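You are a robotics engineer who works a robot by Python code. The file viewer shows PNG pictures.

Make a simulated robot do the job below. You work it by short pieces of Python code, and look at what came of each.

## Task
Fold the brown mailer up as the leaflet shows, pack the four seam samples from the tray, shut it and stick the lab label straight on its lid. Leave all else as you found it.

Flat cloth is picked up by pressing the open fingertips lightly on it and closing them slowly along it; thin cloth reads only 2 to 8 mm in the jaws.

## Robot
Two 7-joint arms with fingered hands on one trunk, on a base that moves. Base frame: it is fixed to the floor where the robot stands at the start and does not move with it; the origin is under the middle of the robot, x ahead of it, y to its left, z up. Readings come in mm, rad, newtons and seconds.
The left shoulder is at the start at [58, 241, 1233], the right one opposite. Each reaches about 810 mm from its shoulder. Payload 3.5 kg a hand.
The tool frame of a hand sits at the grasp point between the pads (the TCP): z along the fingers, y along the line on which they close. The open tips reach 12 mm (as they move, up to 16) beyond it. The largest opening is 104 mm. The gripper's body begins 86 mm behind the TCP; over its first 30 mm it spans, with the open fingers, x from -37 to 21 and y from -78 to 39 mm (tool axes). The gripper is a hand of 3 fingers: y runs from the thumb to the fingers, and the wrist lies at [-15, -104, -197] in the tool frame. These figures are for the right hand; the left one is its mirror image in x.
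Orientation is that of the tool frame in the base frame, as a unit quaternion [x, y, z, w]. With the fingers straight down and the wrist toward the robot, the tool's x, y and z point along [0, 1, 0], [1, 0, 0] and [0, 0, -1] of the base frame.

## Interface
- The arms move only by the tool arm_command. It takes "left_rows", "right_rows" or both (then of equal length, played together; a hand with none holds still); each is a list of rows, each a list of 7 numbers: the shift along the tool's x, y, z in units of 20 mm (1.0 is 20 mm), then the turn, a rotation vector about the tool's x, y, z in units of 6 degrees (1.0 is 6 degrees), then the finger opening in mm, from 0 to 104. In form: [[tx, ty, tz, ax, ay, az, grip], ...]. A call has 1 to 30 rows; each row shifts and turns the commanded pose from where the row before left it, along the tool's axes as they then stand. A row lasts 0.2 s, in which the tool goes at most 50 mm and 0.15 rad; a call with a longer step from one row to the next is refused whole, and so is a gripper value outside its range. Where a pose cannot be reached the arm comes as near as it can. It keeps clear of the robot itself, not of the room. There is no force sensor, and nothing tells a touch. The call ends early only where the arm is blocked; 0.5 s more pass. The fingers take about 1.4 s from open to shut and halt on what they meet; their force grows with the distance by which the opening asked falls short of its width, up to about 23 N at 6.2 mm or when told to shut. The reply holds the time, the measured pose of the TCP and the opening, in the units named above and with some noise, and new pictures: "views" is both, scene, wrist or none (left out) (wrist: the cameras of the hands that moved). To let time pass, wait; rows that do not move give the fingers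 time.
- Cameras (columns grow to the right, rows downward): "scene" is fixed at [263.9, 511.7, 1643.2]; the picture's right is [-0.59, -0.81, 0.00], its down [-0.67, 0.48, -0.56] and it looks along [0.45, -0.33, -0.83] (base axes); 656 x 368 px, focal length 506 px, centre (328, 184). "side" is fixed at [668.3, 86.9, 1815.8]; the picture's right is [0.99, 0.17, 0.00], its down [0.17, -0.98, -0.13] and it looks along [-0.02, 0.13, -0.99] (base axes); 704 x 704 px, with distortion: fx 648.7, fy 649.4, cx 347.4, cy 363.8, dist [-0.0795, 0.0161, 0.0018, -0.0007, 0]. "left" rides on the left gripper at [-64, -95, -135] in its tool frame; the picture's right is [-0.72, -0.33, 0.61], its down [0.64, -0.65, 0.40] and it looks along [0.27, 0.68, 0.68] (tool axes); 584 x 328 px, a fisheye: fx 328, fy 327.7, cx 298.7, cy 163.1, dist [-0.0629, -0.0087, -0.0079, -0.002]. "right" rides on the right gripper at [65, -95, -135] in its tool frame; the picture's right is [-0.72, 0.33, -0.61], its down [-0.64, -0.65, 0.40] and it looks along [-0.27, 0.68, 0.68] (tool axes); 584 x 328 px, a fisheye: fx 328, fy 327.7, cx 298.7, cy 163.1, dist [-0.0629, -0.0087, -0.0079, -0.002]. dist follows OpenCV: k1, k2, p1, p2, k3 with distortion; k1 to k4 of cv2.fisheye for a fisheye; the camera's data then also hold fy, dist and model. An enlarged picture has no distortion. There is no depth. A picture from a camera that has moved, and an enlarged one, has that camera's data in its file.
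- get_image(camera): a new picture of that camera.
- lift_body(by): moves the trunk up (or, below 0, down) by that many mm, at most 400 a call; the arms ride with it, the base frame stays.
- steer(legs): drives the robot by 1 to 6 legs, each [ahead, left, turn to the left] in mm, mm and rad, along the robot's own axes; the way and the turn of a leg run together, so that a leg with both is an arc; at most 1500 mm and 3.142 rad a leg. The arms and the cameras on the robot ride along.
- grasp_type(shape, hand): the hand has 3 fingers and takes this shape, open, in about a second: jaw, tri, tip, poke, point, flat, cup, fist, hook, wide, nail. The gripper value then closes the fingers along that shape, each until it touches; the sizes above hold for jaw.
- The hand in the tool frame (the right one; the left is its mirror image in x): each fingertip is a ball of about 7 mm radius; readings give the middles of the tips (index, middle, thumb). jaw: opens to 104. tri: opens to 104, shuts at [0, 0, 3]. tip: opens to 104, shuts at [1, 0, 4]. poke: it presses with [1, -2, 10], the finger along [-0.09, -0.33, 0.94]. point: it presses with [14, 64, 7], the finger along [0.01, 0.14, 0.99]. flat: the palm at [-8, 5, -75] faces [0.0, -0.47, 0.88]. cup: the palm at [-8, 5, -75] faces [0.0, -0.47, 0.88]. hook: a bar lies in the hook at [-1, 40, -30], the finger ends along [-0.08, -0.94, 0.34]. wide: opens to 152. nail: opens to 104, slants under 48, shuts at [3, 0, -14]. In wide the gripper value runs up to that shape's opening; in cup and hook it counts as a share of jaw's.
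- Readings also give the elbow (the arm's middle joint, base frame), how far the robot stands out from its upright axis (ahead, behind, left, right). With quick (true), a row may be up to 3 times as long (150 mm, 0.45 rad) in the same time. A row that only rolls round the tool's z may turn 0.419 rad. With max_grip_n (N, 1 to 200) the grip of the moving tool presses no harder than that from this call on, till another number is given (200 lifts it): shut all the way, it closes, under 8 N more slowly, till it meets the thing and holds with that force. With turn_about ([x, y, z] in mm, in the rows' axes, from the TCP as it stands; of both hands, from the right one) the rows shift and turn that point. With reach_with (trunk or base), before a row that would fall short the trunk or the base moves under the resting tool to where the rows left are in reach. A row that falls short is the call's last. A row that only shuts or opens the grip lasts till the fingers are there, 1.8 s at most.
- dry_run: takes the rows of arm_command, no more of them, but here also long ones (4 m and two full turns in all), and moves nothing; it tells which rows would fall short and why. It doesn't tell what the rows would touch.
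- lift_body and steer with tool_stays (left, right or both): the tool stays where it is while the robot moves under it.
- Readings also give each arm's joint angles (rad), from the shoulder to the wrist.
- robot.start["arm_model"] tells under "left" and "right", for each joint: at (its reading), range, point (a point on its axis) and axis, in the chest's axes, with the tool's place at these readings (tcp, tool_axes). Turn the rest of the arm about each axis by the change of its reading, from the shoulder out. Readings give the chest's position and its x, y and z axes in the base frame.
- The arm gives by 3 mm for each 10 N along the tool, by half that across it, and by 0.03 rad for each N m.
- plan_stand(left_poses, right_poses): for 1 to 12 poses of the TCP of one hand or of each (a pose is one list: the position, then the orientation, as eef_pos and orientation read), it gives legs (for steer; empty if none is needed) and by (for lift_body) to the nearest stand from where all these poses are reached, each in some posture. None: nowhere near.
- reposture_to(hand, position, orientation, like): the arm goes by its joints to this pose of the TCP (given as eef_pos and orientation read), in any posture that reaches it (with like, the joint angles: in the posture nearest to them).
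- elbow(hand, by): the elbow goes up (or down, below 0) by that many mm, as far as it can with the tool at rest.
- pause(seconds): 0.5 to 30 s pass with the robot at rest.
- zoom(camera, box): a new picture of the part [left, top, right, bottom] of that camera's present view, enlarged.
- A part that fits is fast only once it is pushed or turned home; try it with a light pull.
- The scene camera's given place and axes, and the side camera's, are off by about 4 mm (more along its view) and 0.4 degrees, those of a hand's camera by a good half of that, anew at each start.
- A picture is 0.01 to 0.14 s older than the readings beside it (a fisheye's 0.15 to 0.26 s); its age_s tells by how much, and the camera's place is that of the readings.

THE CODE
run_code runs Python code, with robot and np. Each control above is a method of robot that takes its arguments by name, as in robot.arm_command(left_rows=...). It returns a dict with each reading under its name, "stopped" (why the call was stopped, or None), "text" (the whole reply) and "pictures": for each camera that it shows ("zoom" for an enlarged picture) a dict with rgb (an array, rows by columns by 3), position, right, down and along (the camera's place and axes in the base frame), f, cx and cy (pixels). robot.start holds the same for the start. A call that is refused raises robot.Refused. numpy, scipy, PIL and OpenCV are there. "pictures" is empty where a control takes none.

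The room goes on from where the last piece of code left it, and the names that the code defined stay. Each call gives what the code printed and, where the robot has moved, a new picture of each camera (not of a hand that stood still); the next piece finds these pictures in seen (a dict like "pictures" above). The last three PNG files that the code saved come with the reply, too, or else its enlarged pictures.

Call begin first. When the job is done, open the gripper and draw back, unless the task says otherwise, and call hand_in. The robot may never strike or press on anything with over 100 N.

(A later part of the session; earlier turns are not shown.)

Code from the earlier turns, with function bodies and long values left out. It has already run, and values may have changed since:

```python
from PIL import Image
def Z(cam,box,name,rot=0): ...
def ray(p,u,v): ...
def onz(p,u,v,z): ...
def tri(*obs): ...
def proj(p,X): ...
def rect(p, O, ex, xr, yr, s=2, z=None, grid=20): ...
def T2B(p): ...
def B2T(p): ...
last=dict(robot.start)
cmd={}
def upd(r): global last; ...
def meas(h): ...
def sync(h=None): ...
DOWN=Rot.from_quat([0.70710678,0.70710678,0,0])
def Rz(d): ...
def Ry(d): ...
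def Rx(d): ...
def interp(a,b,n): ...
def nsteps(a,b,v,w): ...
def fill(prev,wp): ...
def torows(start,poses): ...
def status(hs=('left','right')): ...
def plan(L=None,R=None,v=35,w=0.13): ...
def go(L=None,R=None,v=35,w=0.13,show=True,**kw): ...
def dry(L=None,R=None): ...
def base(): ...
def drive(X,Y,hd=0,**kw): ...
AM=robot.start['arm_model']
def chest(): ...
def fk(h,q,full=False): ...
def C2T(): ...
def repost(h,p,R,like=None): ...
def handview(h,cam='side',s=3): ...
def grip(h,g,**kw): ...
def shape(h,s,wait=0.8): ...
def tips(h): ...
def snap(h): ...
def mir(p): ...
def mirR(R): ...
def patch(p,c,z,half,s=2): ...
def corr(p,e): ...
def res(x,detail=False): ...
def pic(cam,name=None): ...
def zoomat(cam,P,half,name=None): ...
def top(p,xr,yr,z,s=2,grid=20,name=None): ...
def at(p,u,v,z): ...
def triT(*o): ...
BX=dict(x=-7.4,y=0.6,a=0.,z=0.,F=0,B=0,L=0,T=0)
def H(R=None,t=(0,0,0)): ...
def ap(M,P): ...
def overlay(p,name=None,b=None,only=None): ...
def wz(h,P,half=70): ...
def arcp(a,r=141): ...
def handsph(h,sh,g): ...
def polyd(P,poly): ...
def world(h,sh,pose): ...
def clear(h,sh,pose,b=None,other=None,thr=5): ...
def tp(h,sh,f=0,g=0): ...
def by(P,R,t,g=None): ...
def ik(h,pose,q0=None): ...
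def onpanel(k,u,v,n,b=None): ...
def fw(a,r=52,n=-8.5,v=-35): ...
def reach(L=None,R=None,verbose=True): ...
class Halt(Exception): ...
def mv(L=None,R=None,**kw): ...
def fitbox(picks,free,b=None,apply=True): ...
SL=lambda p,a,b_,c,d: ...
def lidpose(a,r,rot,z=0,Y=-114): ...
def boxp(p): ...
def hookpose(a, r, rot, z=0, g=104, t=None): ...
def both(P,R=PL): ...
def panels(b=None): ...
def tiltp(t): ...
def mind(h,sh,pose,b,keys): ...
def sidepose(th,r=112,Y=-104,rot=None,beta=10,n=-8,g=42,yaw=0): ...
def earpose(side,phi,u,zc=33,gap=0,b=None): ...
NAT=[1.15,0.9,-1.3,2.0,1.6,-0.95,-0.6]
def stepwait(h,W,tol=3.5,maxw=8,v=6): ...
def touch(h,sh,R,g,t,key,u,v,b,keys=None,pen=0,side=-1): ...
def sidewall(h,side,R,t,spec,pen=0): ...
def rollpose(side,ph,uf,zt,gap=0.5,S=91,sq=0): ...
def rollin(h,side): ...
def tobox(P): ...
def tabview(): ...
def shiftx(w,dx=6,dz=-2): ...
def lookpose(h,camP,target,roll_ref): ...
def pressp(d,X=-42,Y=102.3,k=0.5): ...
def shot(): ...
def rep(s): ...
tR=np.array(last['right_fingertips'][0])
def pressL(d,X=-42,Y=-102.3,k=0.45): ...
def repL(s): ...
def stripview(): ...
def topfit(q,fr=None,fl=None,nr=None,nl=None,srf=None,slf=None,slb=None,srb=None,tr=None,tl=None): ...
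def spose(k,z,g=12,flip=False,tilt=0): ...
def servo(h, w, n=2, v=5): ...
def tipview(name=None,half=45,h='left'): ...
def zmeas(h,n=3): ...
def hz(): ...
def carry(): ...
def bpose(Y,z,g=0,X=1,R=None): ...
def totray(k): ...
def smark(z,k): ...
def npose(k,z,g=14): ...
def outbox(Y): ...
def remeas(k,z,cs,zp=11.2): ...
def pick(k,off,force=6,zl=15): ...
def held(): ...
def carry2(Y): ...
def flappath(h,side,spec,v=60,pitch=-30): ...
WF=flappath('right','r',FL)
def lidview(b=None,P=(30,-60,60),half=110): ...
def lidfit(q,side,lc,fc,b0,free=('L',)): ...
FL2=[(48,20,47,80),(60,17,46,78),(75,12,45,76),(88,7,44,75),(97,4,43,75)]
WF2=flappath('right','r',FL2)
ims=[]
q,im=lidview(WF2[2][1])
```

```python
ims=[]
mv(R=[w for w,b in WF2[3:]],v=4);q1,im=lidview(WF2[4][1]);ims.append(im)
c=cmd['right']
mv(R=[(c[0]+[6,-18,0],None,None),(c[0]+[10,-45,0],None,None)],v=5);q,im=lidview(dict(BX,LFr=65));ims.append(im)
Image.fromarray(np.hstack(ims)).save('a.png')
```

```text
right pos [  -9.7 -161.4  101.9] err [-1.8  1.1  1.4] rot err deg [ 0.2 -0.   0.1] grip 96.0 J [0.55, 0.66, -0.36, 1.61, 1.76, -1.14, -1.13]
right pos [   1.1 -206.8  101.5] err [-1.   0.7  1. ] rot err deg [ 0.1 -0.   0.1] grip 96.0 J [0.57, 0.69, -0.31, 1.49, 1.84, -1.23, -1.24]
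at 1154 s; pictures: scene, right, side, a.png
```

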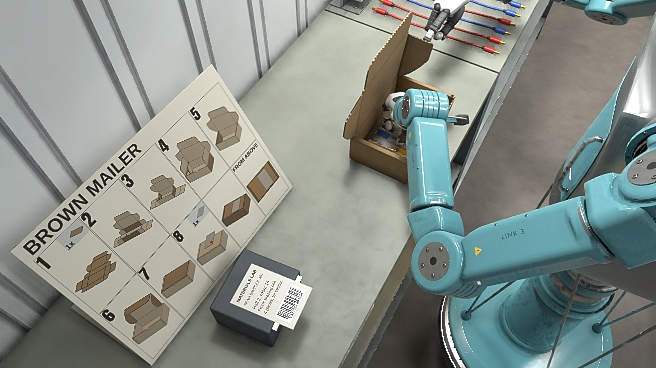

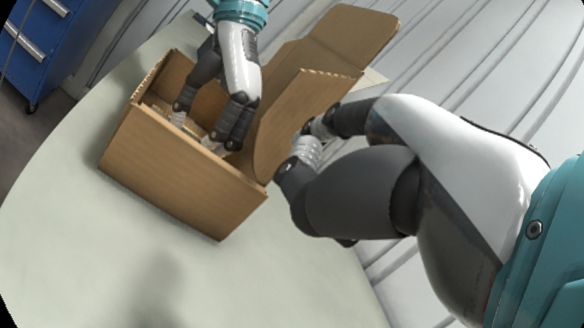

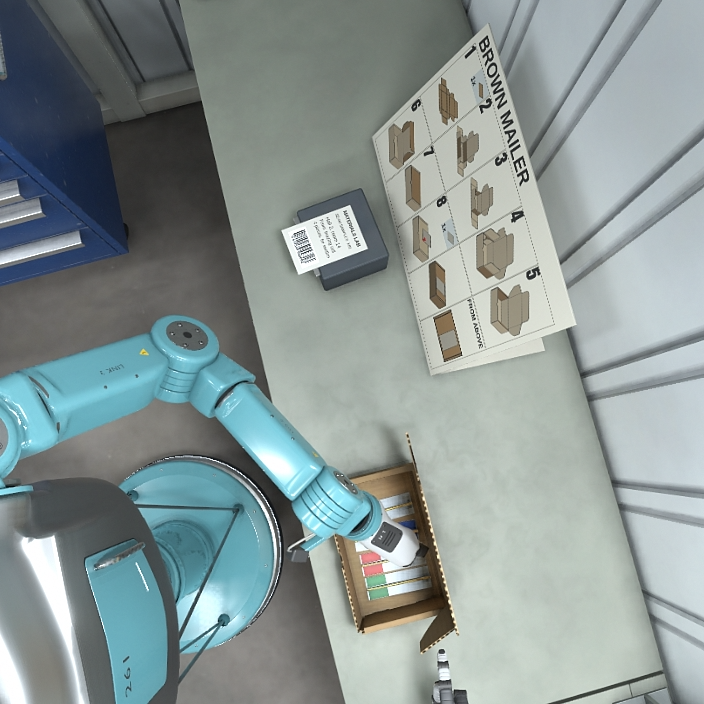

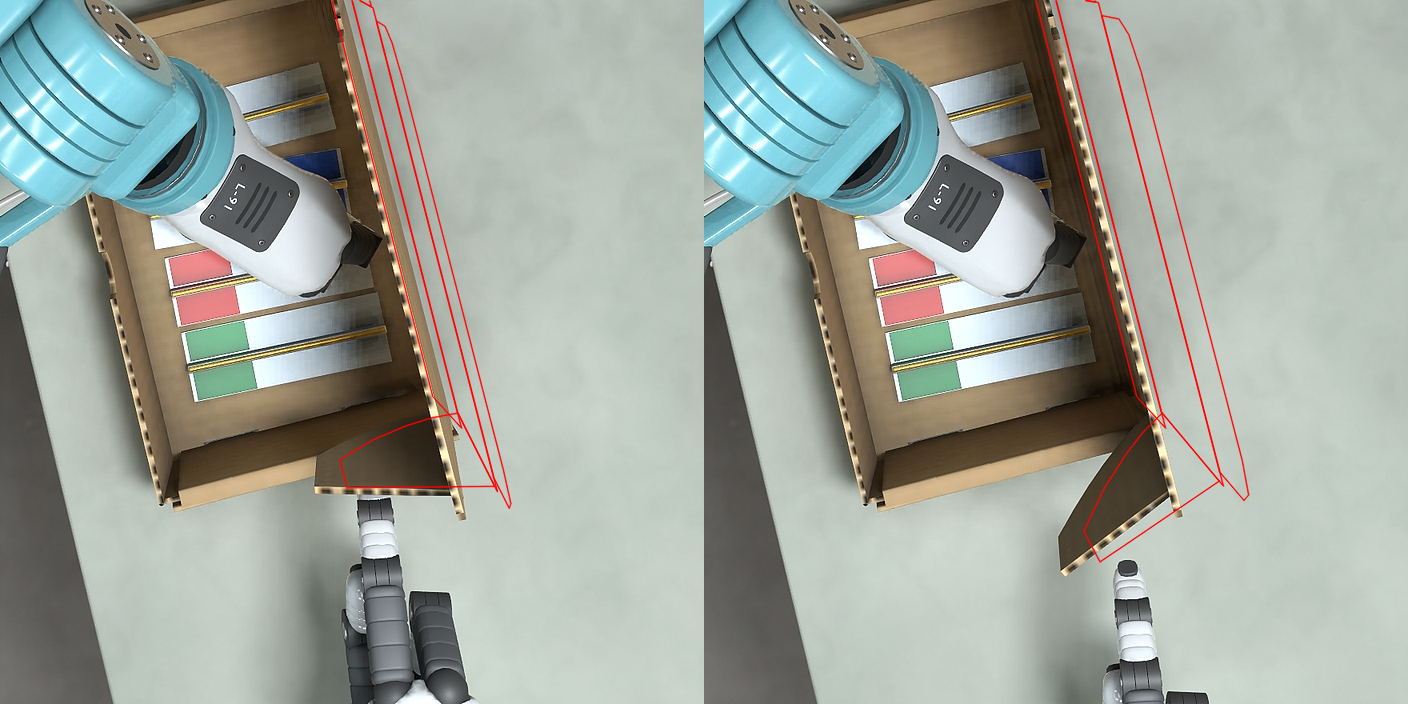

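```python
lidfit(q1,'r',(451,497),(315,490),dict(BX,B=90,L=6,LFr=95))
b=lidfit(q,'r',(1171-704,497),(1062-704,573),dict(BX,B=89.5,L=6,LFr=60))
BX.update(B=89.5,L=b['L'],LFr=b['LFr'])
RHR=Rz(BX['a']+40)*DOWN;hR=(boxp([-2,-27,17]),RHR,30)
FLl=[(0,-12,48,82),(0,0,48,82),(15,8,48,82),(30,14,47,82),(45,14,47,80),(60,11,46,78),(75,7,45,76),(88,3,44,75),(97,1,43,75)]
WFl=flappath('left','l',FLl)
for (w,b),s in zip(WFl,FLl): print(s,tobox(w[0]+w[1].apply(tR*[-1,1,1])),clear('left','point',w,b,('jaw',hR),thr=8),'|',clear('right','jaw',hR,b,thr=8))
pathR=[(boxp([-60,-230,130]),Rz(60)*DOWN,30),(boxp([-45,-60,105]),RHR,30),(boxp([-5,-27,100]),RHR,30),(boxp([-2,-27,25]),RHR,30)]
for w in plan(None,pathR,12,0.1)['right']:
    s=clear('right','jaw',(w[0],w[1],30),thr=8)
    if s: print(tobox(w[0]),s)
print(reach(None,pathR))
```

```text
{'L': 8.3, 'LFr': 97.3} res [ 3.  4. -3.  0.]
tip in flap frame [ 17.9  63.6 -51.3]
{'L': 6.7, 'LFr': 61.6} res [-0.  1.  1. -1.]
tip in flap frame [ 47.   62.7 -29.8]
(0, -12, 48, 82) [ 85.2 146.2 127.3] LFl-I2 0.1 | base-M3 4.0; table-M3 5.6
(0, 0, 48, 82) [ 68.8 146.2 129.3] LFl-I3 0.0 | base-M3 4.0; table-M3 5.6
(15, 8, 48, 82) [ 47.8 146.6 125.8] LFl-I3 0.0 | base-M3 4.0; table-M3 5.6
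(30, 14, 47, 82) [ 30.8 142.8 119.3] LFl-I3 0.0 | base-M3 4.0; table-M3 5.6
(45, 14, 47, 80) [ 20.9 137.3 115.7] LFl-I3 0.0 | base-M3 4.0; table-M3 5.6
(60, 11, 46, 78) [ 15.8 129.  115.7] LFl-I3 0.1 | base-M3 4.0; table-M3 5.6
(75, 7, 45, 76) [ 13.7 119.  117.8] LFl-I3 0.1 | base-M3 4.0; table-M3 5.6
(88, 3, 44, 75) [ 14.6 109.4 121. ] LFl-I3 0.1 | base-M3 4.0; table-M3 5.6
(97, 1, 43, 75) [ 16.3 102.5 122.8] LFl-I3 0.1 | base-M3 4.0; table-M3 5.6
True
at 1154 s; pictures: scene, side
```

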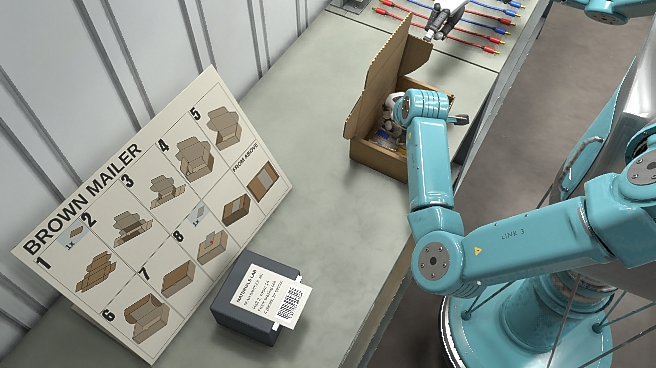

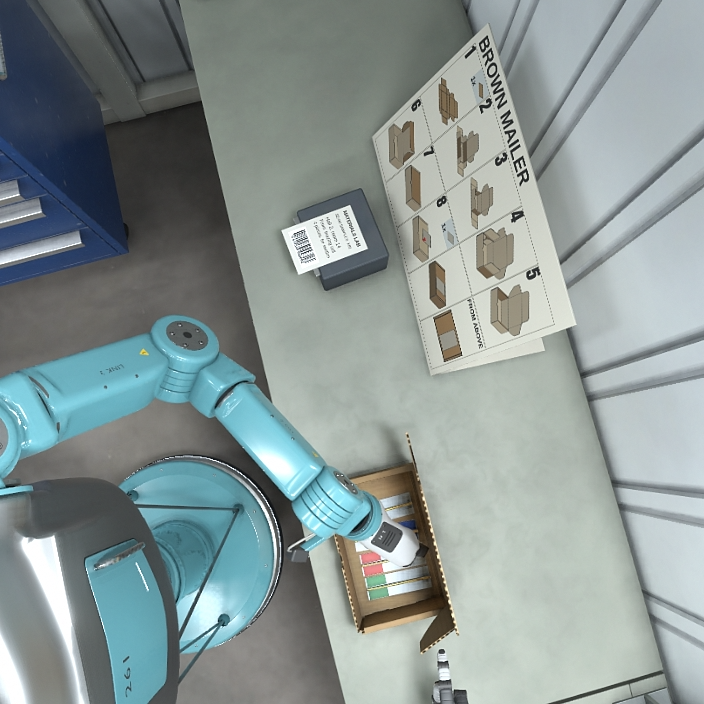

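```python
def chk(h,sh,path,b=None,other=None,thr=6,g=None):
    bad=0
    for w in plan(path if h=='left' else None,path if h=='right' else None,10,0.1)[h]:
        s=clear(h,sh,(w[0],w[1],g if g is not None else w[2]),b,other,thr=thr)
        if s: print(h,tobox(w[0]).round(),s);bad+=1
    return bad
outL=[(boxp([3,11,26]),None,None),(boxp([-5,15,100]),None,None),(boxp([-50,100,115]),None,None),(boxp([-50,250,140]),Rz(-70)*Ry(-20)*DOWN,None)]
chk('left','jaw',outL)
mv(L=outL[:1],v=6,show=False);mv(L=outL[1:],R=[(boxp([-20,-250,130]),None,None)],v=18)
shape('right','jaw',0);shape('left','point',1.2)
grip('right',30)
preL=(WFl[0][0][0]+[-10,55,5],WFl[0][0][1],None)
chk('left','point',[preL,WFl[0][0]])
mv(R=pathR[:3],L=[preL],v=18);mv(R=pathR[3:],v=10)
mv(R=[(boxp([-2,-27,3]),None,None)],v=4)
mv(L=[WFl[0][0]],v=10)
q,im=lidview(P=(30,50,60));Image.fromarray(im).save('a.png')
```

```text
left [ 3. 11. 11.] base-M3 -1.7; table-M3 -0.1
left [ 3. 11. 19.] base-M3 5.6
left pos [-76.7 245.2 141.3] err [ 0.1 -0.2  1.3] rot err deg [ 0.  -0.   0.1] grip 31.4 J [0.37, 1.22, -0.38, 1.98, 1.97, -0.88, -0.98]
right pos [ -51.5 -255.6  130.7] err [-0.3 -0.7  0.7] rot err deg [-0.  -0.   0.2] grip 96.0 J [0.36, 0.89, -0.15, 1.69, 1.99, -1.24, -1.22]
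left pos [ 53.5 248.7 106.8] err [ 0.6 -1.   1.1] rot err deg [-0.3 -0.1 -0.1] grip 0.0 J [0.93, 0.66, -0.53, 0.97, 1.99, -1.46, -1.52]
right pos [-35.5 -30.9  98.6] err [-1.3  1.1 -1.4] rot err deg [-0.3  0.   0.3] grip 29.4 J [0.79, 0.35, -0.84, 1.99, 0.57, -1.47, 0.34]
right pos [-33.  -32.1  24.3] err [-1.8 -0.1 -0.7] rot err deg [-0.2 -0.   0.3] grip 29.4 J [0.68, 0.36, -0.89, 1.85, 0.48, -1.25, 0.29]
right pos [-31.  -29.4  16.1] err [ 0.2  2.7 13.1] rot err deg [0.  0.  0.4] grip 31.9 J [0.67, 0.36, -0.89, 1.81, 0.48, -1.22, 0.27]
left pos [ 63.6 195.7 103.1] err [0.7 0.9 2.4] rot err deg [-0.3 -0.2 -0.1] grip 0.0 J [0.95, 0.59, -0.6, 1.02, 1.97, -1.35, -1.47]
at 1179 s; pictures: scene, right, left, side, a.png
```

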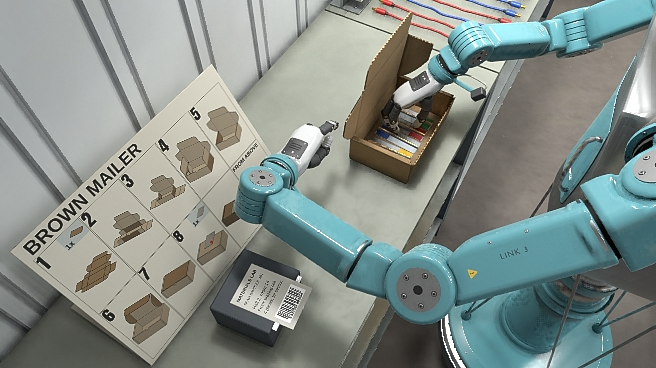

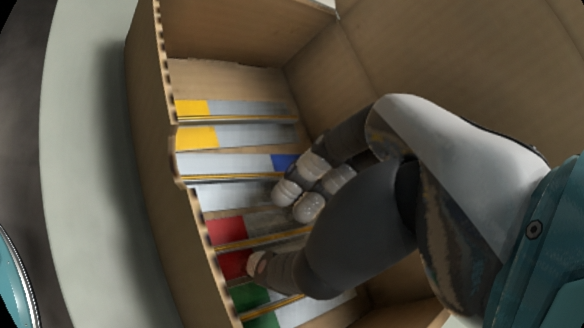

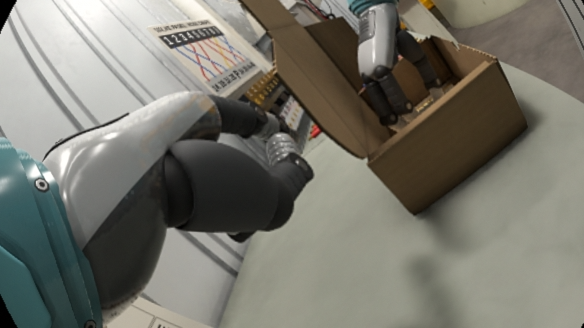

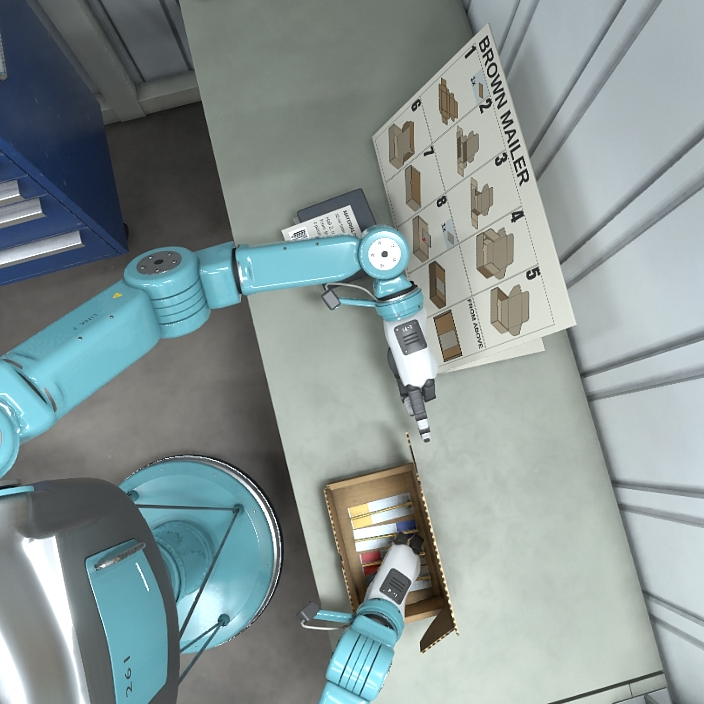

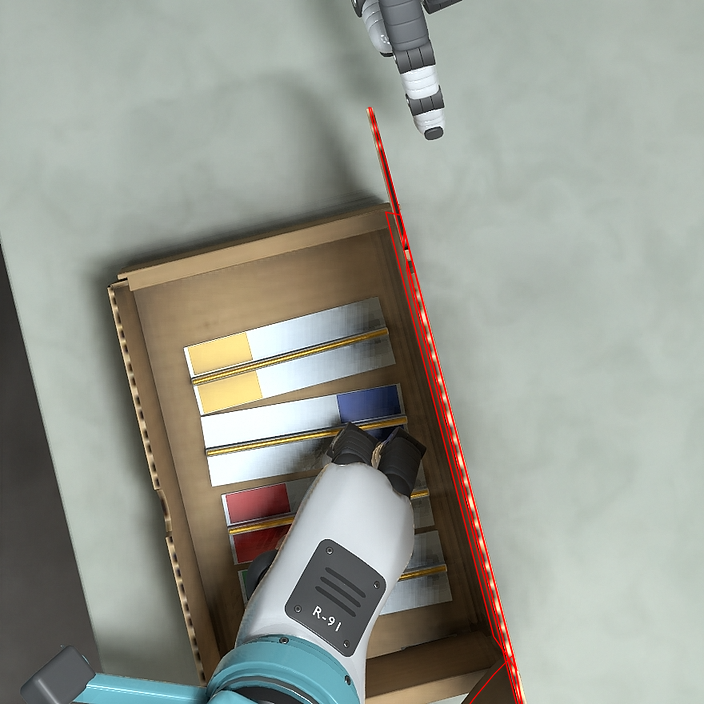

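```python
ims=[]
mv(L=[w for w,b in WFl[1:5]],v=4);q,im=lidview(WFl[4][1],P=(30,50,60));ims.append(im)
mv(L=[w for w,b in WFl[5:6]],v=4);q,im=lidview(WFl[5][1],P=(30,50,60));ims.append(im)
Image.fromarray(np.hstack(ims)).save('a.png')
```

```text
left pos [ -0.2 188.   91.5] err [3.2 1.5 2.4] rot err deg [-0.5 -0.1  0.6] grip 0.0 J [0.66, 0.75, -0.52, 1.45, 1.98, -1.16, -1.33]
left pos [ -8.4 178.6  91.8] err [2.1 0.2 2.7] rot err deg [-0.5  0.1  0.5] grip 96.0 J [0.61, 0.77, -0.52, 1.53, 1.96, -1.09, -1.28]
at 1185 s; pictures: scene, left, side, a.png
```

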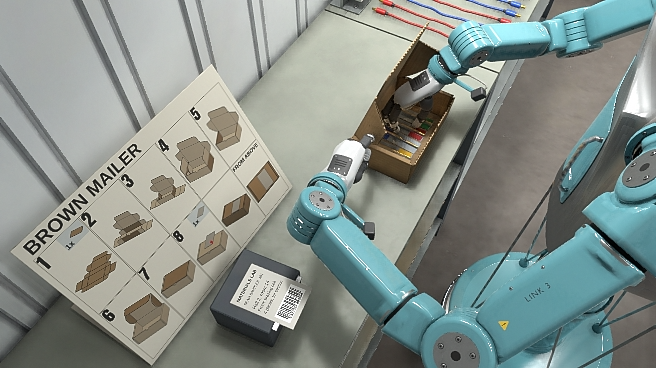

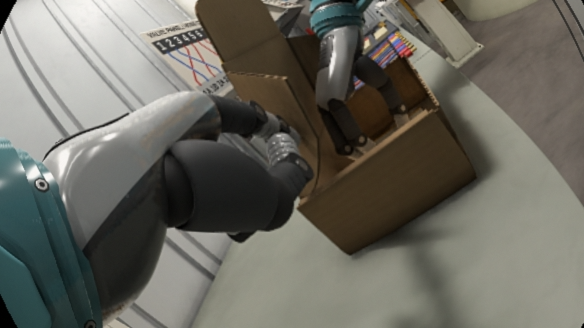

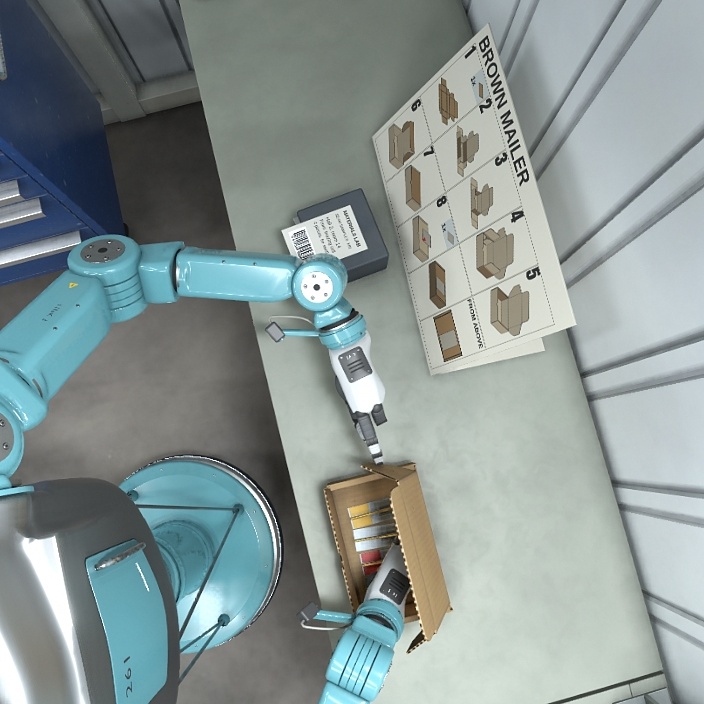

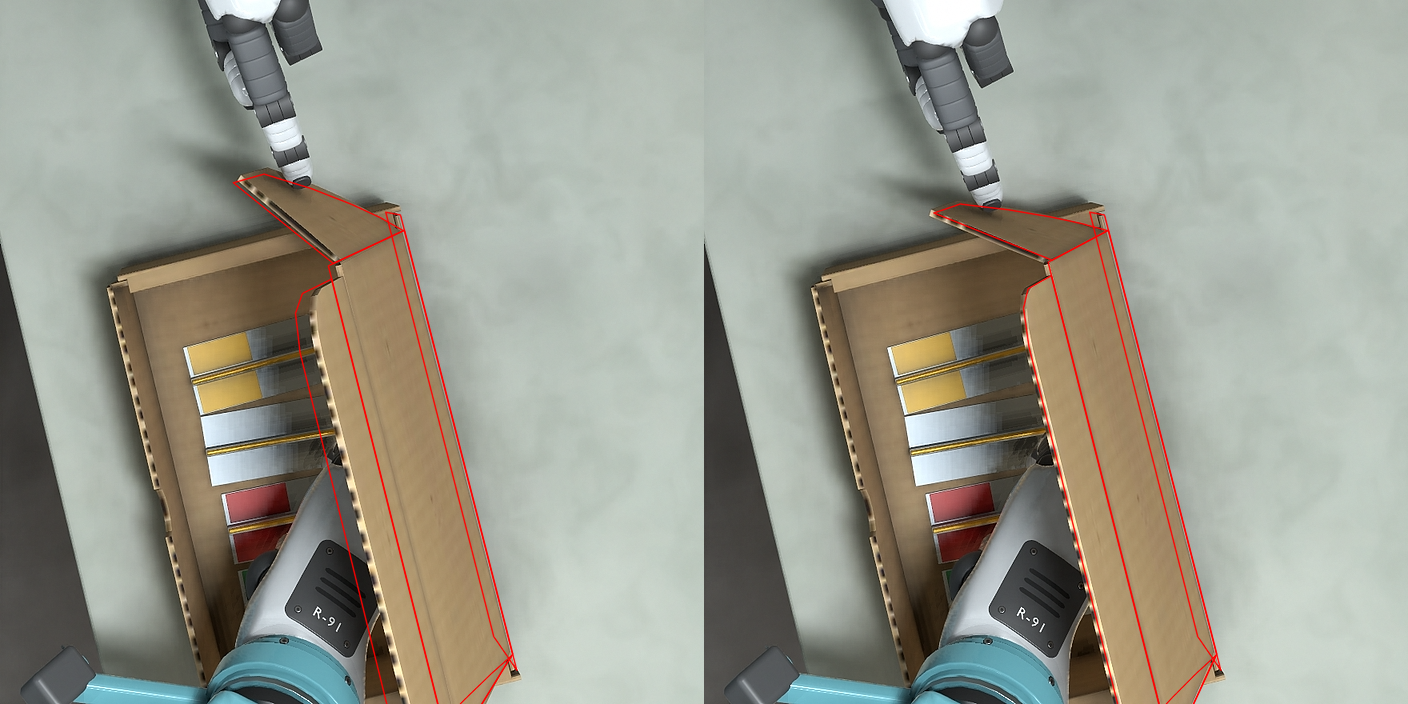

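```python
ims=[]
mv(L=[w for w,b in WFl[6:]],v=4);q1,im=lidview(WFl[-1][1],P=(30,50,60));ims.append(im)
c=cmd['left']
mv(L=[(c[0]+[6,18,0],None,None),(c[0]+[10,50,0],None,None)],v=5)
BX['LFl']=60
outR=[(boxp([-2,-27,26]),None,None),(boxp([-10,-27,100]),None,None),(boxp([-50,-60,105]),None,None),(boxp([-70,-200,130]),Rz(60)*DOWN,30)]
chk('right','jaw',outR,dict(BX,L=10))
mv(R=outR[:1],v=6,show=False);mv(R=outR[1:],v=16)
q,im=lidview(P=(20,0,60),half=125);ims.append(im)
Image.fromarray(np.hstack(ims)).save('a.png');Image.fromarray(q['rgb']).save('b.png')
```

```text
left pos [-12.9 153.5  96.5] err [0.2 1.5 0.3] rot err deg [-0.2 -0.2  0. ] grip 0.0 J [0.59, 0.77, -0.54, 1.64, 1.88, -0.99, -1.16]
left pos [ -3.1 203.4  97.8] err [-0.   1.4  1.6] rot err deg [-0.1 -0.3  0. ] grip 0.0 J [0.6, 0.81, -0.49, 1.52, 1.98, -1.09, -1.28]
right [ -2. -27.  11.] base-M3 -2.4; table-M3 -0.8
right [ -2. -27.  18.] base-M3 5.3
right pos [-101.5 -204.7  130.7] err [-0.8 -0.2  0.7] rot err deg [ 0.2 -0.2  0.1] grip 30.0 J [0.55, 0.99, -0.46, 2.23, 1.28, -1.26, -0.21]
at 1195 s; pictures: scene, right, left, side, a.png, b.png
```

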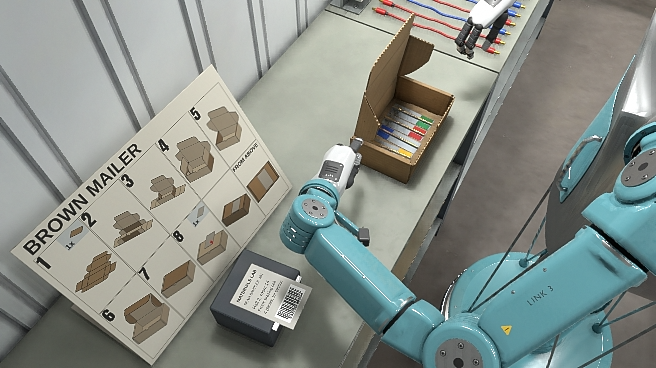

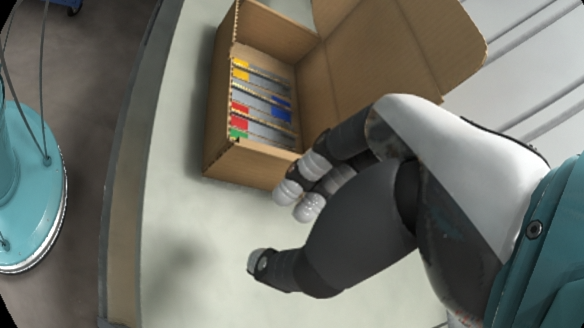

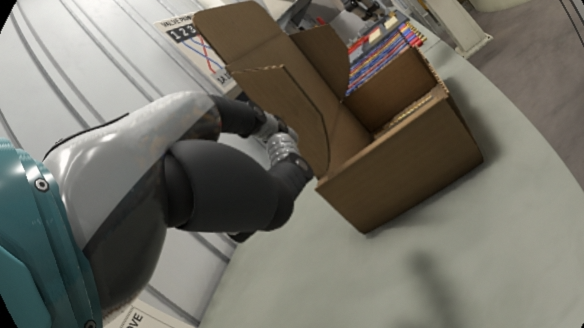

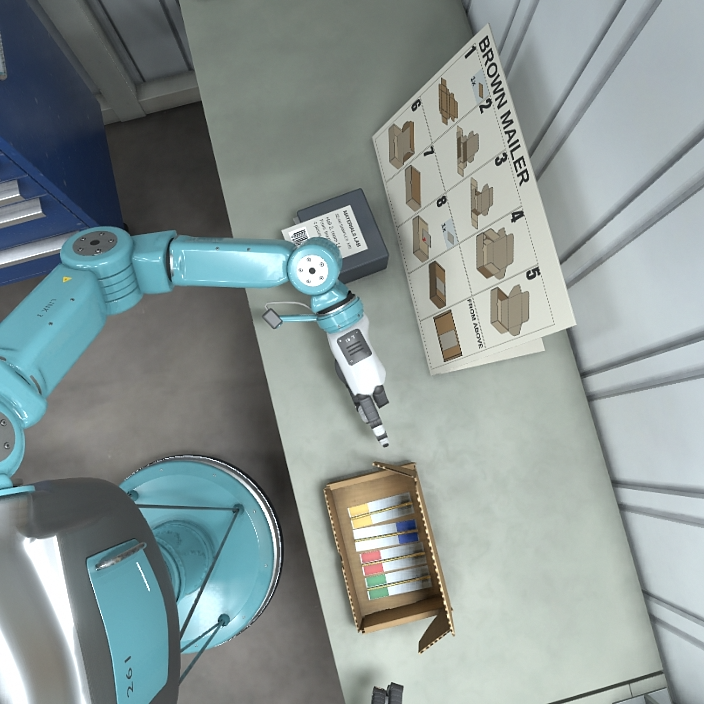

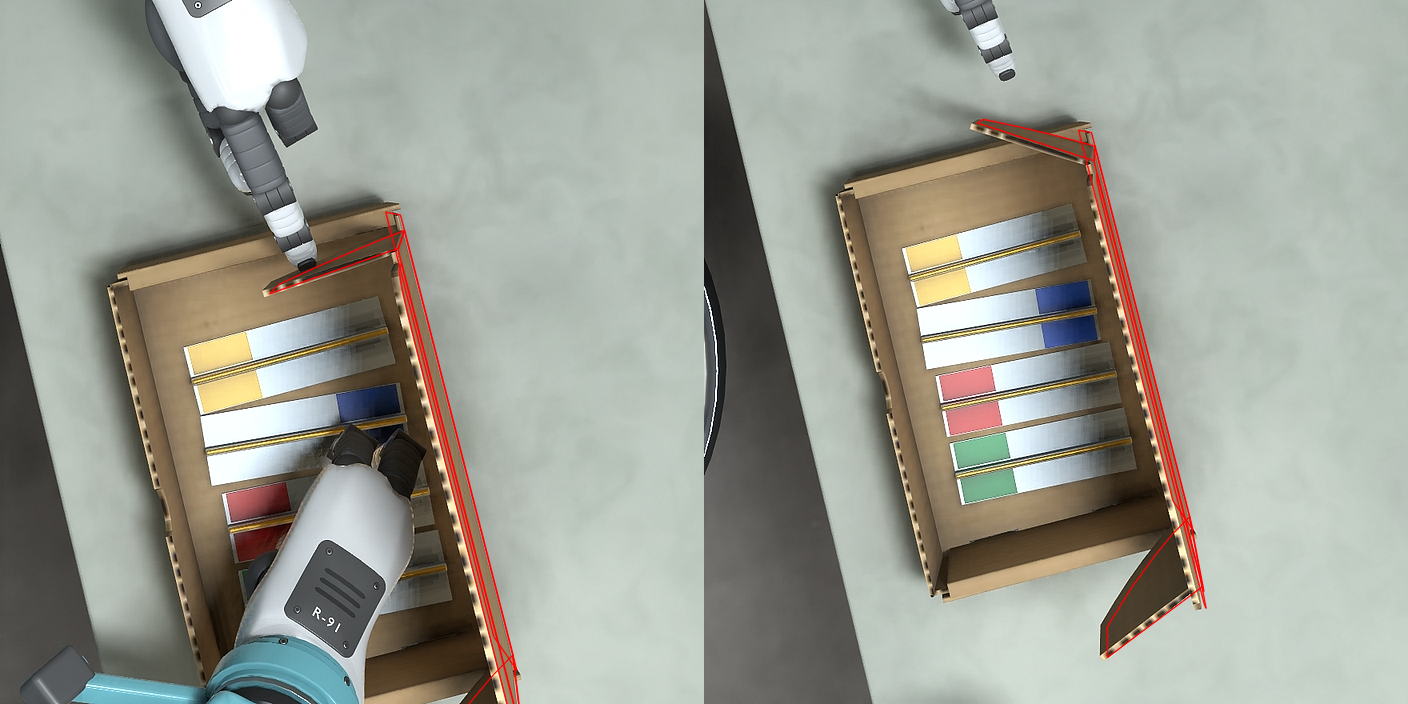

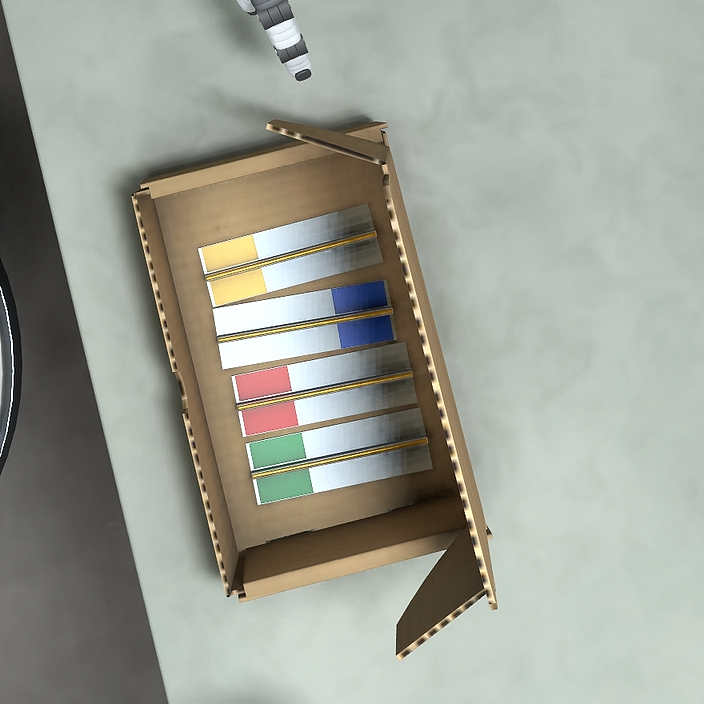

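```python
pk=topfit(q,(227,596),(133,195),(184,412),(175,371),(240,601),(140,184))+[(q,'LFl',(58.5,-102,0),(267,125)),(q,'LFr',(58.5,102,0),(400,658)),(q,'L',(130.5,-98.2,0),(487,591)),(q,'L',(130.5,98.2,0),(386,163)),(q,'T',(42,-92.7,0),(495,608))]
fitbox(pk,['x','y','a','F','L','LFl','LFr'])
def tuckpose(h,L,T,lag=0,u=44,Y=25,g=0,yaw=0):
    b=dict(BX,L=L,T=T);sg=1 if h=='left' else -1
    R=Rz(BX['a'])*Ry(-(BX['B']-90+L+T-lag))*DOWN
    return by(onpanel('T',u,sg*Y,0,b),R,[sg*1,0,5],g),b
L0=BX['L']
TS=[(L0,0,0),(L0+2,12,-4),(L0+4,25,-3),(L0+6,40,0),(L0+7,55,3),(L0+7,70,6),(L0+7,85,9),(L0+7,100,12)]
WT=[tuckpose('left',*s) for s in TS]
for (w,b),s in zip(WT,TS): print(s,w[0],clear('left','jaw',(w[0],w[1],2),b,thr=12),ik('left',w,NAT))
w0=WT[0][0];preT=(w0[0]-w0[1].apply([0,0,45]),w0[1],24)
print(ik('left',preT,NAT))
```

```text
{'x': -28.8, 'y': -4.8, 'a': -0.5, 'F': 84.4, 'L': 7.9, 'LFl': 61.2, 'LFr': 60.7} res [ 0. -1. -0. -1.  0.  1. -1. -0. -2. -1.  1.  1.  1.  0.  0. -0.  6.  0. -2. -1. -2.  1.]
(7.9, 0, 0) [ 15.6  18.8 246.8] T-M3 -1.6 (array([ 1.4,  0.2, -1.1,  1.9,  0.5, -1.9,  1.2]), np.float64(0.06728602872986227))
(9.9, 12, -4) [ -0.8  19.  243. ] T-M3 -1.7 (array([ 1.1,  0.2, -1.1,  2.2, -0. , -1.9,  1.1]), np.float64(0.07529517169631486))
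(11.9, 25, -3) [-16.4  19.1 236. ] T-M3 -1.7 (array([ 0.9,  0.2, -1.2,  2.2, -0.5, -1.8,  1. ]), np.float64(0.08793801974702409))
(13.9, 40, 0) [-30.9  19.2 225. ] T-M3 -1.6 (array([ 0.7,  0.3, -1.3,  2.2, -0.9, -1.6,  1.1]), np.float64(0.10526459314563592))
(14.9, 55, 3) [-39.5  19.3 212.7] T-M3 -1.6 (array([ 0.8,  0.3, -1.6,  2.1, -1.1, -1.7,  1.4]), np.float64(0.11109350459032862))
(14.9, 70, 6) [-42.4  19.3 200.5] T-M3 -1.6 (array([ 1. ,  0.3, -1.8,  1.9, -1.3, -1.8,  1.6]), np.float64(0.10701515263103052))
(14.9, 85, 9) [-42.2  19.3 188. ] T-M3 -1.6 (array([ 0.2,  0.2, -1. ,  1.7,  1. ,  1.1, -1.2]), np.float64(0.06978691385278031))
(14.9, 100, 12) [-38.7  19.3 175.9] T-M3 -1.6 (array([ 0.4,  0.2, -1.1,  1.4,  0.9,  1.4, -1. ]), np.float64(0.09266531703831496))
(array([ 1.5,  0.2, -1.1,  1.9,  0.7, -1.9,  1.3]), np.float64(0.0669384280324688))
at 1195 s; pictures: none, as the robot has not moved
```

```python
def tuckpose(h,L,T,lag=0,u=44,Y=45,g=0,lean=25):
    b=dict(BX,L=L,T=T);sg=1 if h=='left' else -1
    R=Rz(BX['a'])*Ry(-(BX['B']-90+L+T-lag))*Rx(-sg*lean)*DOWN
    return by(onpanel('T',u,sg*Y,0,b),R,[sg*1,0,5],g),b
def ikpath(h,W,q0,dz=0,show=True):
    q=np.array(q0,float);out=[];prev=None
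    for w in W:
        seq=[w] if prev is None else interp(prev,w,4)
        for s in seq: q,e=ik(h,(s[0]-[0,0,dz],s[1]),q)
        prev=w;out.append((q.copy(),e))
    lo,hi=np.array(AM[h]['range']).T;Q=np.array([o[0] for o in out])
    if show:
        for q,e in out: print('   ',q.round(2).tolist(),round(e,1))
    return round(float(np.minimum(Q-lo,hi-Q).min()),2),round(max(o[1] for o in out),1),round(float(np.abs(np.diff(Q,axis=0)).max()),2) if len(Q)>1 else 0
for lean in (15,30,45):
    for dz in (0,100,200):
        WT=[tuckpose('left',*s,lean=lean) for s in TS]
        print(lean,dz,ikpath('left',[w for w,b in WT],NAT,dz,False), tobox(WT[0][0][0]+WT[0][0][1].apply([15,-104,-197])))
WT=[tuckpose('left',*s,lean=30) for s in TS];ikpath('left',[w for w,b in WT],NAT,100)
for (w,b),s in zip(WT,TS): print(s,w[0],clear('left','jaw',(w[0],w[1],2),b,thr=12))
```

```text
15 0 (0.13, np.float64(0.1), 0.46) [-83.  110.8 418.3]
15 100 (0.31, np.float64(0.1), 0.48) [-83.  110.8 418.3]
15 200 (0.13, np.float64(29.5), 0.61) [-83.  110.8 418.3]
30 0 (0.12, np.float64(0.1), 0.59) [-79.9 158.1 395. ]
30 100 (0.18, np.float64(0.1), 0.58) [-79.9 158.1 395. ]
30 200 (0.16, np.float64(26.8), 0.54) [-79.9 158.1 395. ]
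45 0 (0.21, np.float64(0.1), 0.36) [-75.4 197.7 360.3]
45 100 (0.42, np.float64(0.1), 0.37) [-75.4 197.7 360.3]
45 200 (0.16, np.float64(29.4), 0.67) [-75.4 197.7 360.3]
    [0.68, 0.42, -0.69, 2.06, 0.41, -1.26, 1.07] 0.1
    [0.46, 0.47, -0.73, 2.18, 0.02, -0.98, 1.09] 0.0
    [0.24, 0.45, -0.7, 2.18, -0.35, -0.68, 1.13] 0.0
    [-0.03, 0.27, -0.52, 2.08, -0.76, -0.23, 1.18] 0.0
    [-0.19, -0.07, -0.24, 1.9, -0.83, 0.35, 0.93] 0.0
    [-0.15, -0.19, -0.1, 1.67, -0.73, 0.75, 0.69] 0.0
    [-0.03, -0.22, -0.02, 1.39, -0.65, 1.1, 0.49] 0.0
    [0.15, -0.2, 0.03, 1.02, -0.59, 1.45, 0.3] 0.0
(7.9, 0, 0) [ 15.8  41.4 246.6] T-M3 -1.6
(9.9, 12, -4) [ -0.5  41.6 242.9] T-M3 -1.4
(11.9, 25, -3) [-16.1  41.7 235.9] T-M3 -1.4
(13.9, 40, 0) [-30.5  41.9 224.9] T-M3 -1.6
(14.9, 55, 3) [-39.2  41.9 212.6] T-M3 -1.9
(14.9, 70, 6) [-42.1  42.  200.5] T-M3 -2.1
(14.9, 85, 9) [-41.8  41.9 188. ] T-M3 -2.4
(14.9, 100, 12) [-38.3  41.9 176. ] T-M3 -2.6; table-wrist 0.3
at 1195 s; pictures: none, as the robot has not moved
```

```python
TS=[(L0,0,0),(L0+2,12,-4),(L0+4,25,-3),(L0+5,40,1),(L0+5,55,5),(L0+5,70,10),(L0+5,85,14),(L0+4,99,18)]
WT=[tuckpose('left',*s,lean=42,Y=40) for s in TS]
print(ikpath('left',[w for w,b in WT],NAT,100))
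for (w,b),s in zip(WT,TS): print(s,w[0],clear('left','jaw',(w[0],w[1],2),b,thr=20))
w0=WT[0][0];preT=(w0[0]-w0[1].apply([0,0,30])+[0,0,25],w0[1],24)
mv(L=[(boxp([-40,260,120]),None,None)],v=20,show=False)
shape('left','jaw',1.0)
r=upd(robot.lift_body(by=100));sync();status()
cmd['left']=(cmd['left'][0],cmd['left'][1],104.)
pth=[(boxp([-20,200,300]),Rz(-15)*Ry(-10)*Rx(-30)*DOWN,24),preT]
chk('left','jaw',pth+[(w0[0],w0[1],24)],thr=8);print(reach(pth+[w for w,b in WT]))
```

```text
[0.53, 0.39, -0.53, 2.03, 0.53, -1.08, 0.96] 0.1
    [0.32, 0.41, -0.54, 2.12, 0.28, -0.73, 0.88] 0.0
    [0.15, 0.39, -0.52, 2.1, 0.1, -0.4, 0.79] 0.0
    [0.04, 0.34, -0.49, 2.01, -0.03, -0.07, 0.71] 0.0
    [-0.0, 0.29, -0.47, 1.86, -0.09, 0.25, 0.62] 0.0
    [0.01, 0.24, -0.45, 1.69, -0.13, 0.54, 0.53] 0.0
    [0.07, 0.18, -0.43, 1.46, -0.16, 0.85, 0.44] 0.0
    [0.17, 0.13, -0.43, 1.22, -0.18, 1.11, 0.36] 0.0
(0.4, np.float64(0.1), 0.34)
(7.9, 0, 0) [ 15.8  37.4 246.2] T-M3 -1.6
(9.9, 12, -4) [ -0.4  37.6 242.5] T-M3 -1.2
(11.9, 25, -3) [-15.8  37.7 235.5] T-M3 -1.3
(12.9, 40, 1) [-27.4  37.8 225.8] T-M3 -1.7
(12.9, 55, 5) [-33.7  37.8 215.2] T-M3 -2.2
(12.9, 70, 10) [-37.   37.9 203.4] T-M3 -2.8
(12.9, 85, 14) [-37.1  37.9 191.1] T-M3 -3.3
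(11.9, 99, 18) [-32.6  37.8 181.2] T-M3 -3.8
left pos [-67.6 256.2 219.4] err [0. 0. 0.] rot err deg [0. 0. 0.] grip 101.2 J [0.3, 0.78, -0.08, 1.65, 1.89, -1.33, -1.22]
right pos [-101.8 -204.   228.8] err [0. 0. 0.] rot err deg [0. 0. 0.] grip 30.0 J [0.62, 0.98, -0.58, 2.13, 1.31, -1.23, -0.24]
True
at 1201 s; pictures: scene, right, left, side
```

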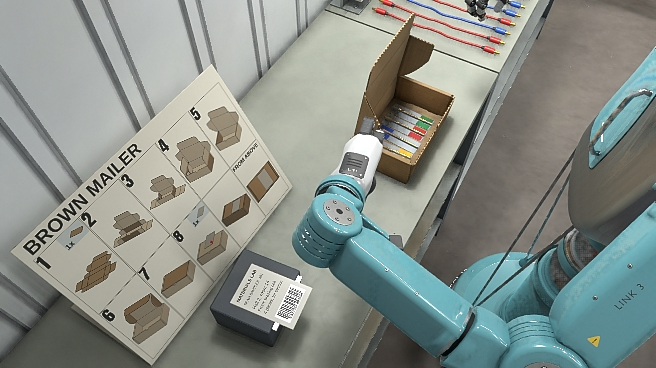

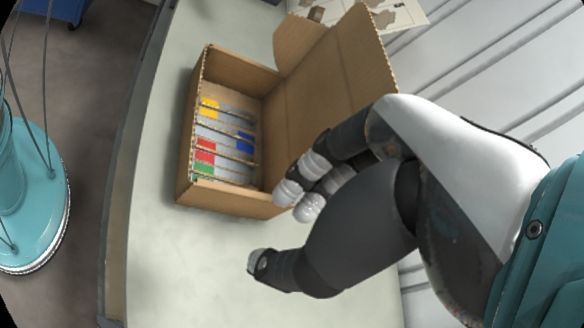

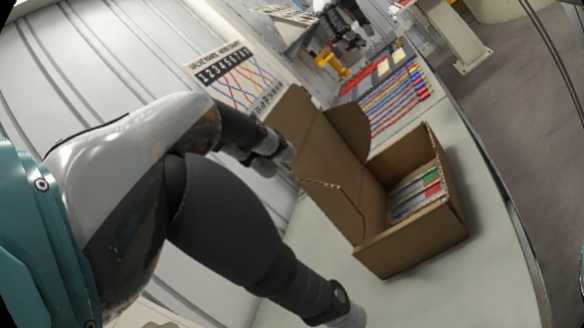

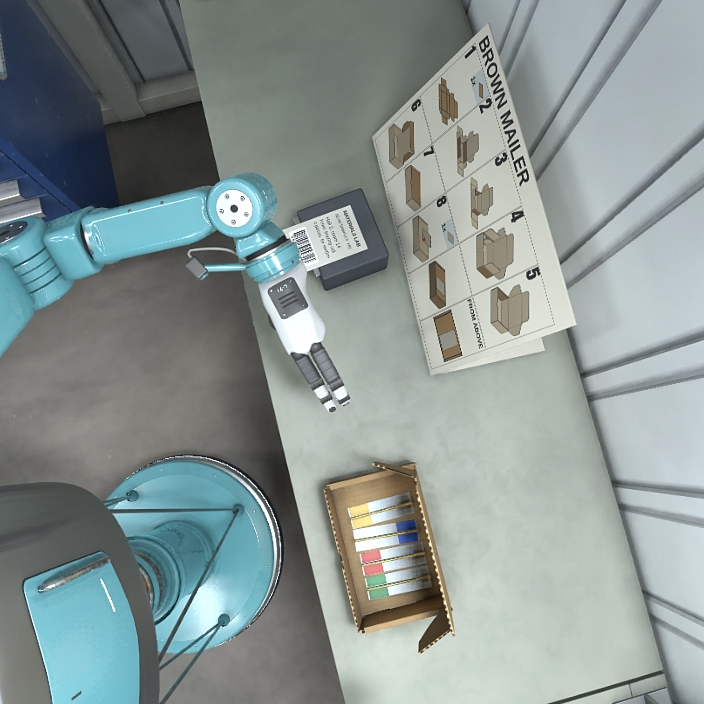

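```python
mv(L=pth,v=20);upd(robot.pause(seconds=0.8))
mv(L=[(w0[0],w0[1],24)],v=8)
z=tipview('a.png',half=90)
z=zoomat('right',onpanel('T',30,30,0),70,'b.png')
```

```text
left pos [ 15.5  57.4 294.5] err [ 2.4 -0.1  1.2] rot err deg [ 0.1  0.1 -0.2] grip 23.5 J [0.59, 0.4, -0.47, 2.0, 0.66, -1.18, 0.94]
left pos [ 15.8  38.6 246.4] err [0.  1.2 0.2] rot err deg [ 0.1  0.1 -0.2] grip 23.5 J [0.52, 0.36, -0.52, 1.92, 0.57, -1.05, 0.9]
at 1207 s; pictures: scene, left, side, a.png, b.png
```

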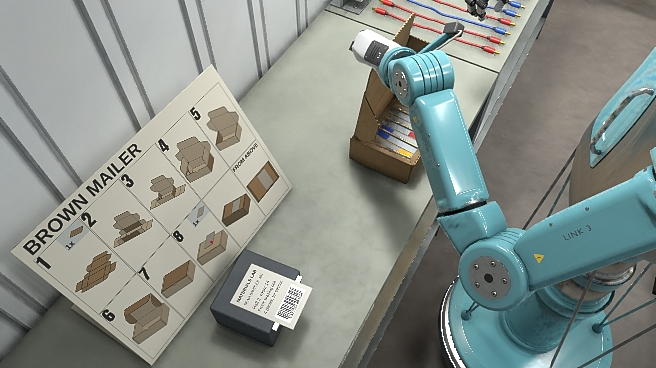

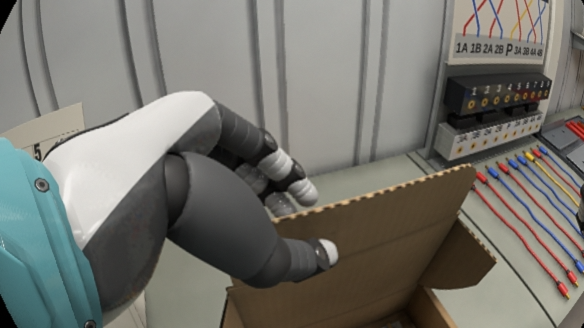

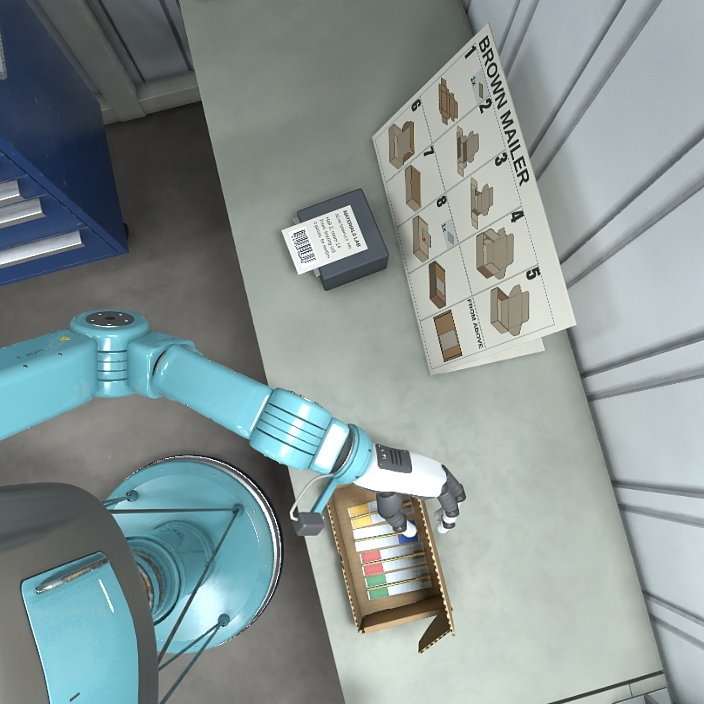

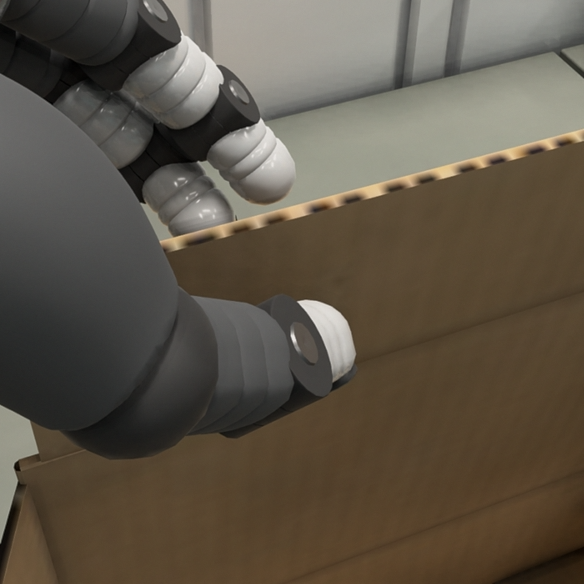

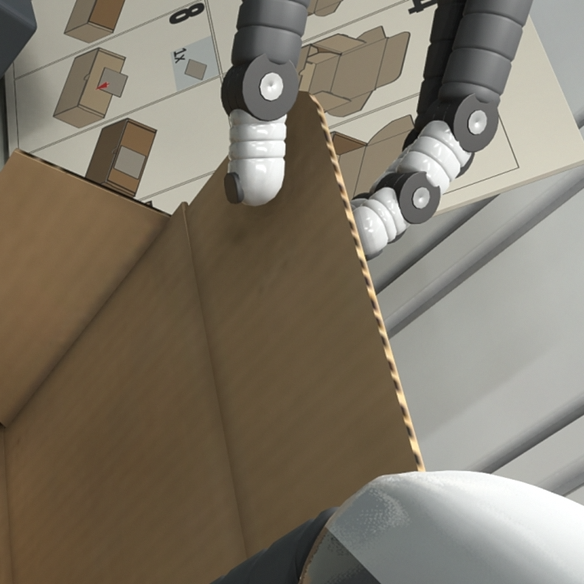

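```python
def sideim(b=None,cam='right',P=(20,0,130),half=150):
    z=zoomat(cam,boxp(P),half);return overlay(z,b=b,only=['L','LFr','LFl','T','B','F'])
grip('left',0,max_grip_n=200);upd(robot.pause(seconds=1.0));print(last['left_grip_width'],last['left_fingertips'])
mv(L=[w for w,b in WT[1:4]],v=4,w=0.06)
print(last['left_fingertips'])
Image.fromarray(sideim(WT[3][1])).save('a.png')
```

```text
0.1 [[-6.4, 5.1, 4.3], [10.9, 6.9, 3.2], [-0.4, -6.8, 3.1]]
left pos [-28.8  39.2 231.5] err [-1.3  1.4  5.7] rot err deg [-0.4 -0.3  0.1] grip 0.1 J [0.05, 0.34, -0.5, 1.94, 0.08, -0.07, 0.65]
[[-6.4, 7.9, 4.8], [10.0, 4.8, 2.7], [-1.9, -5.1, 1.9]]
at 1213 s; pictures: scene, left, side, a.png
```

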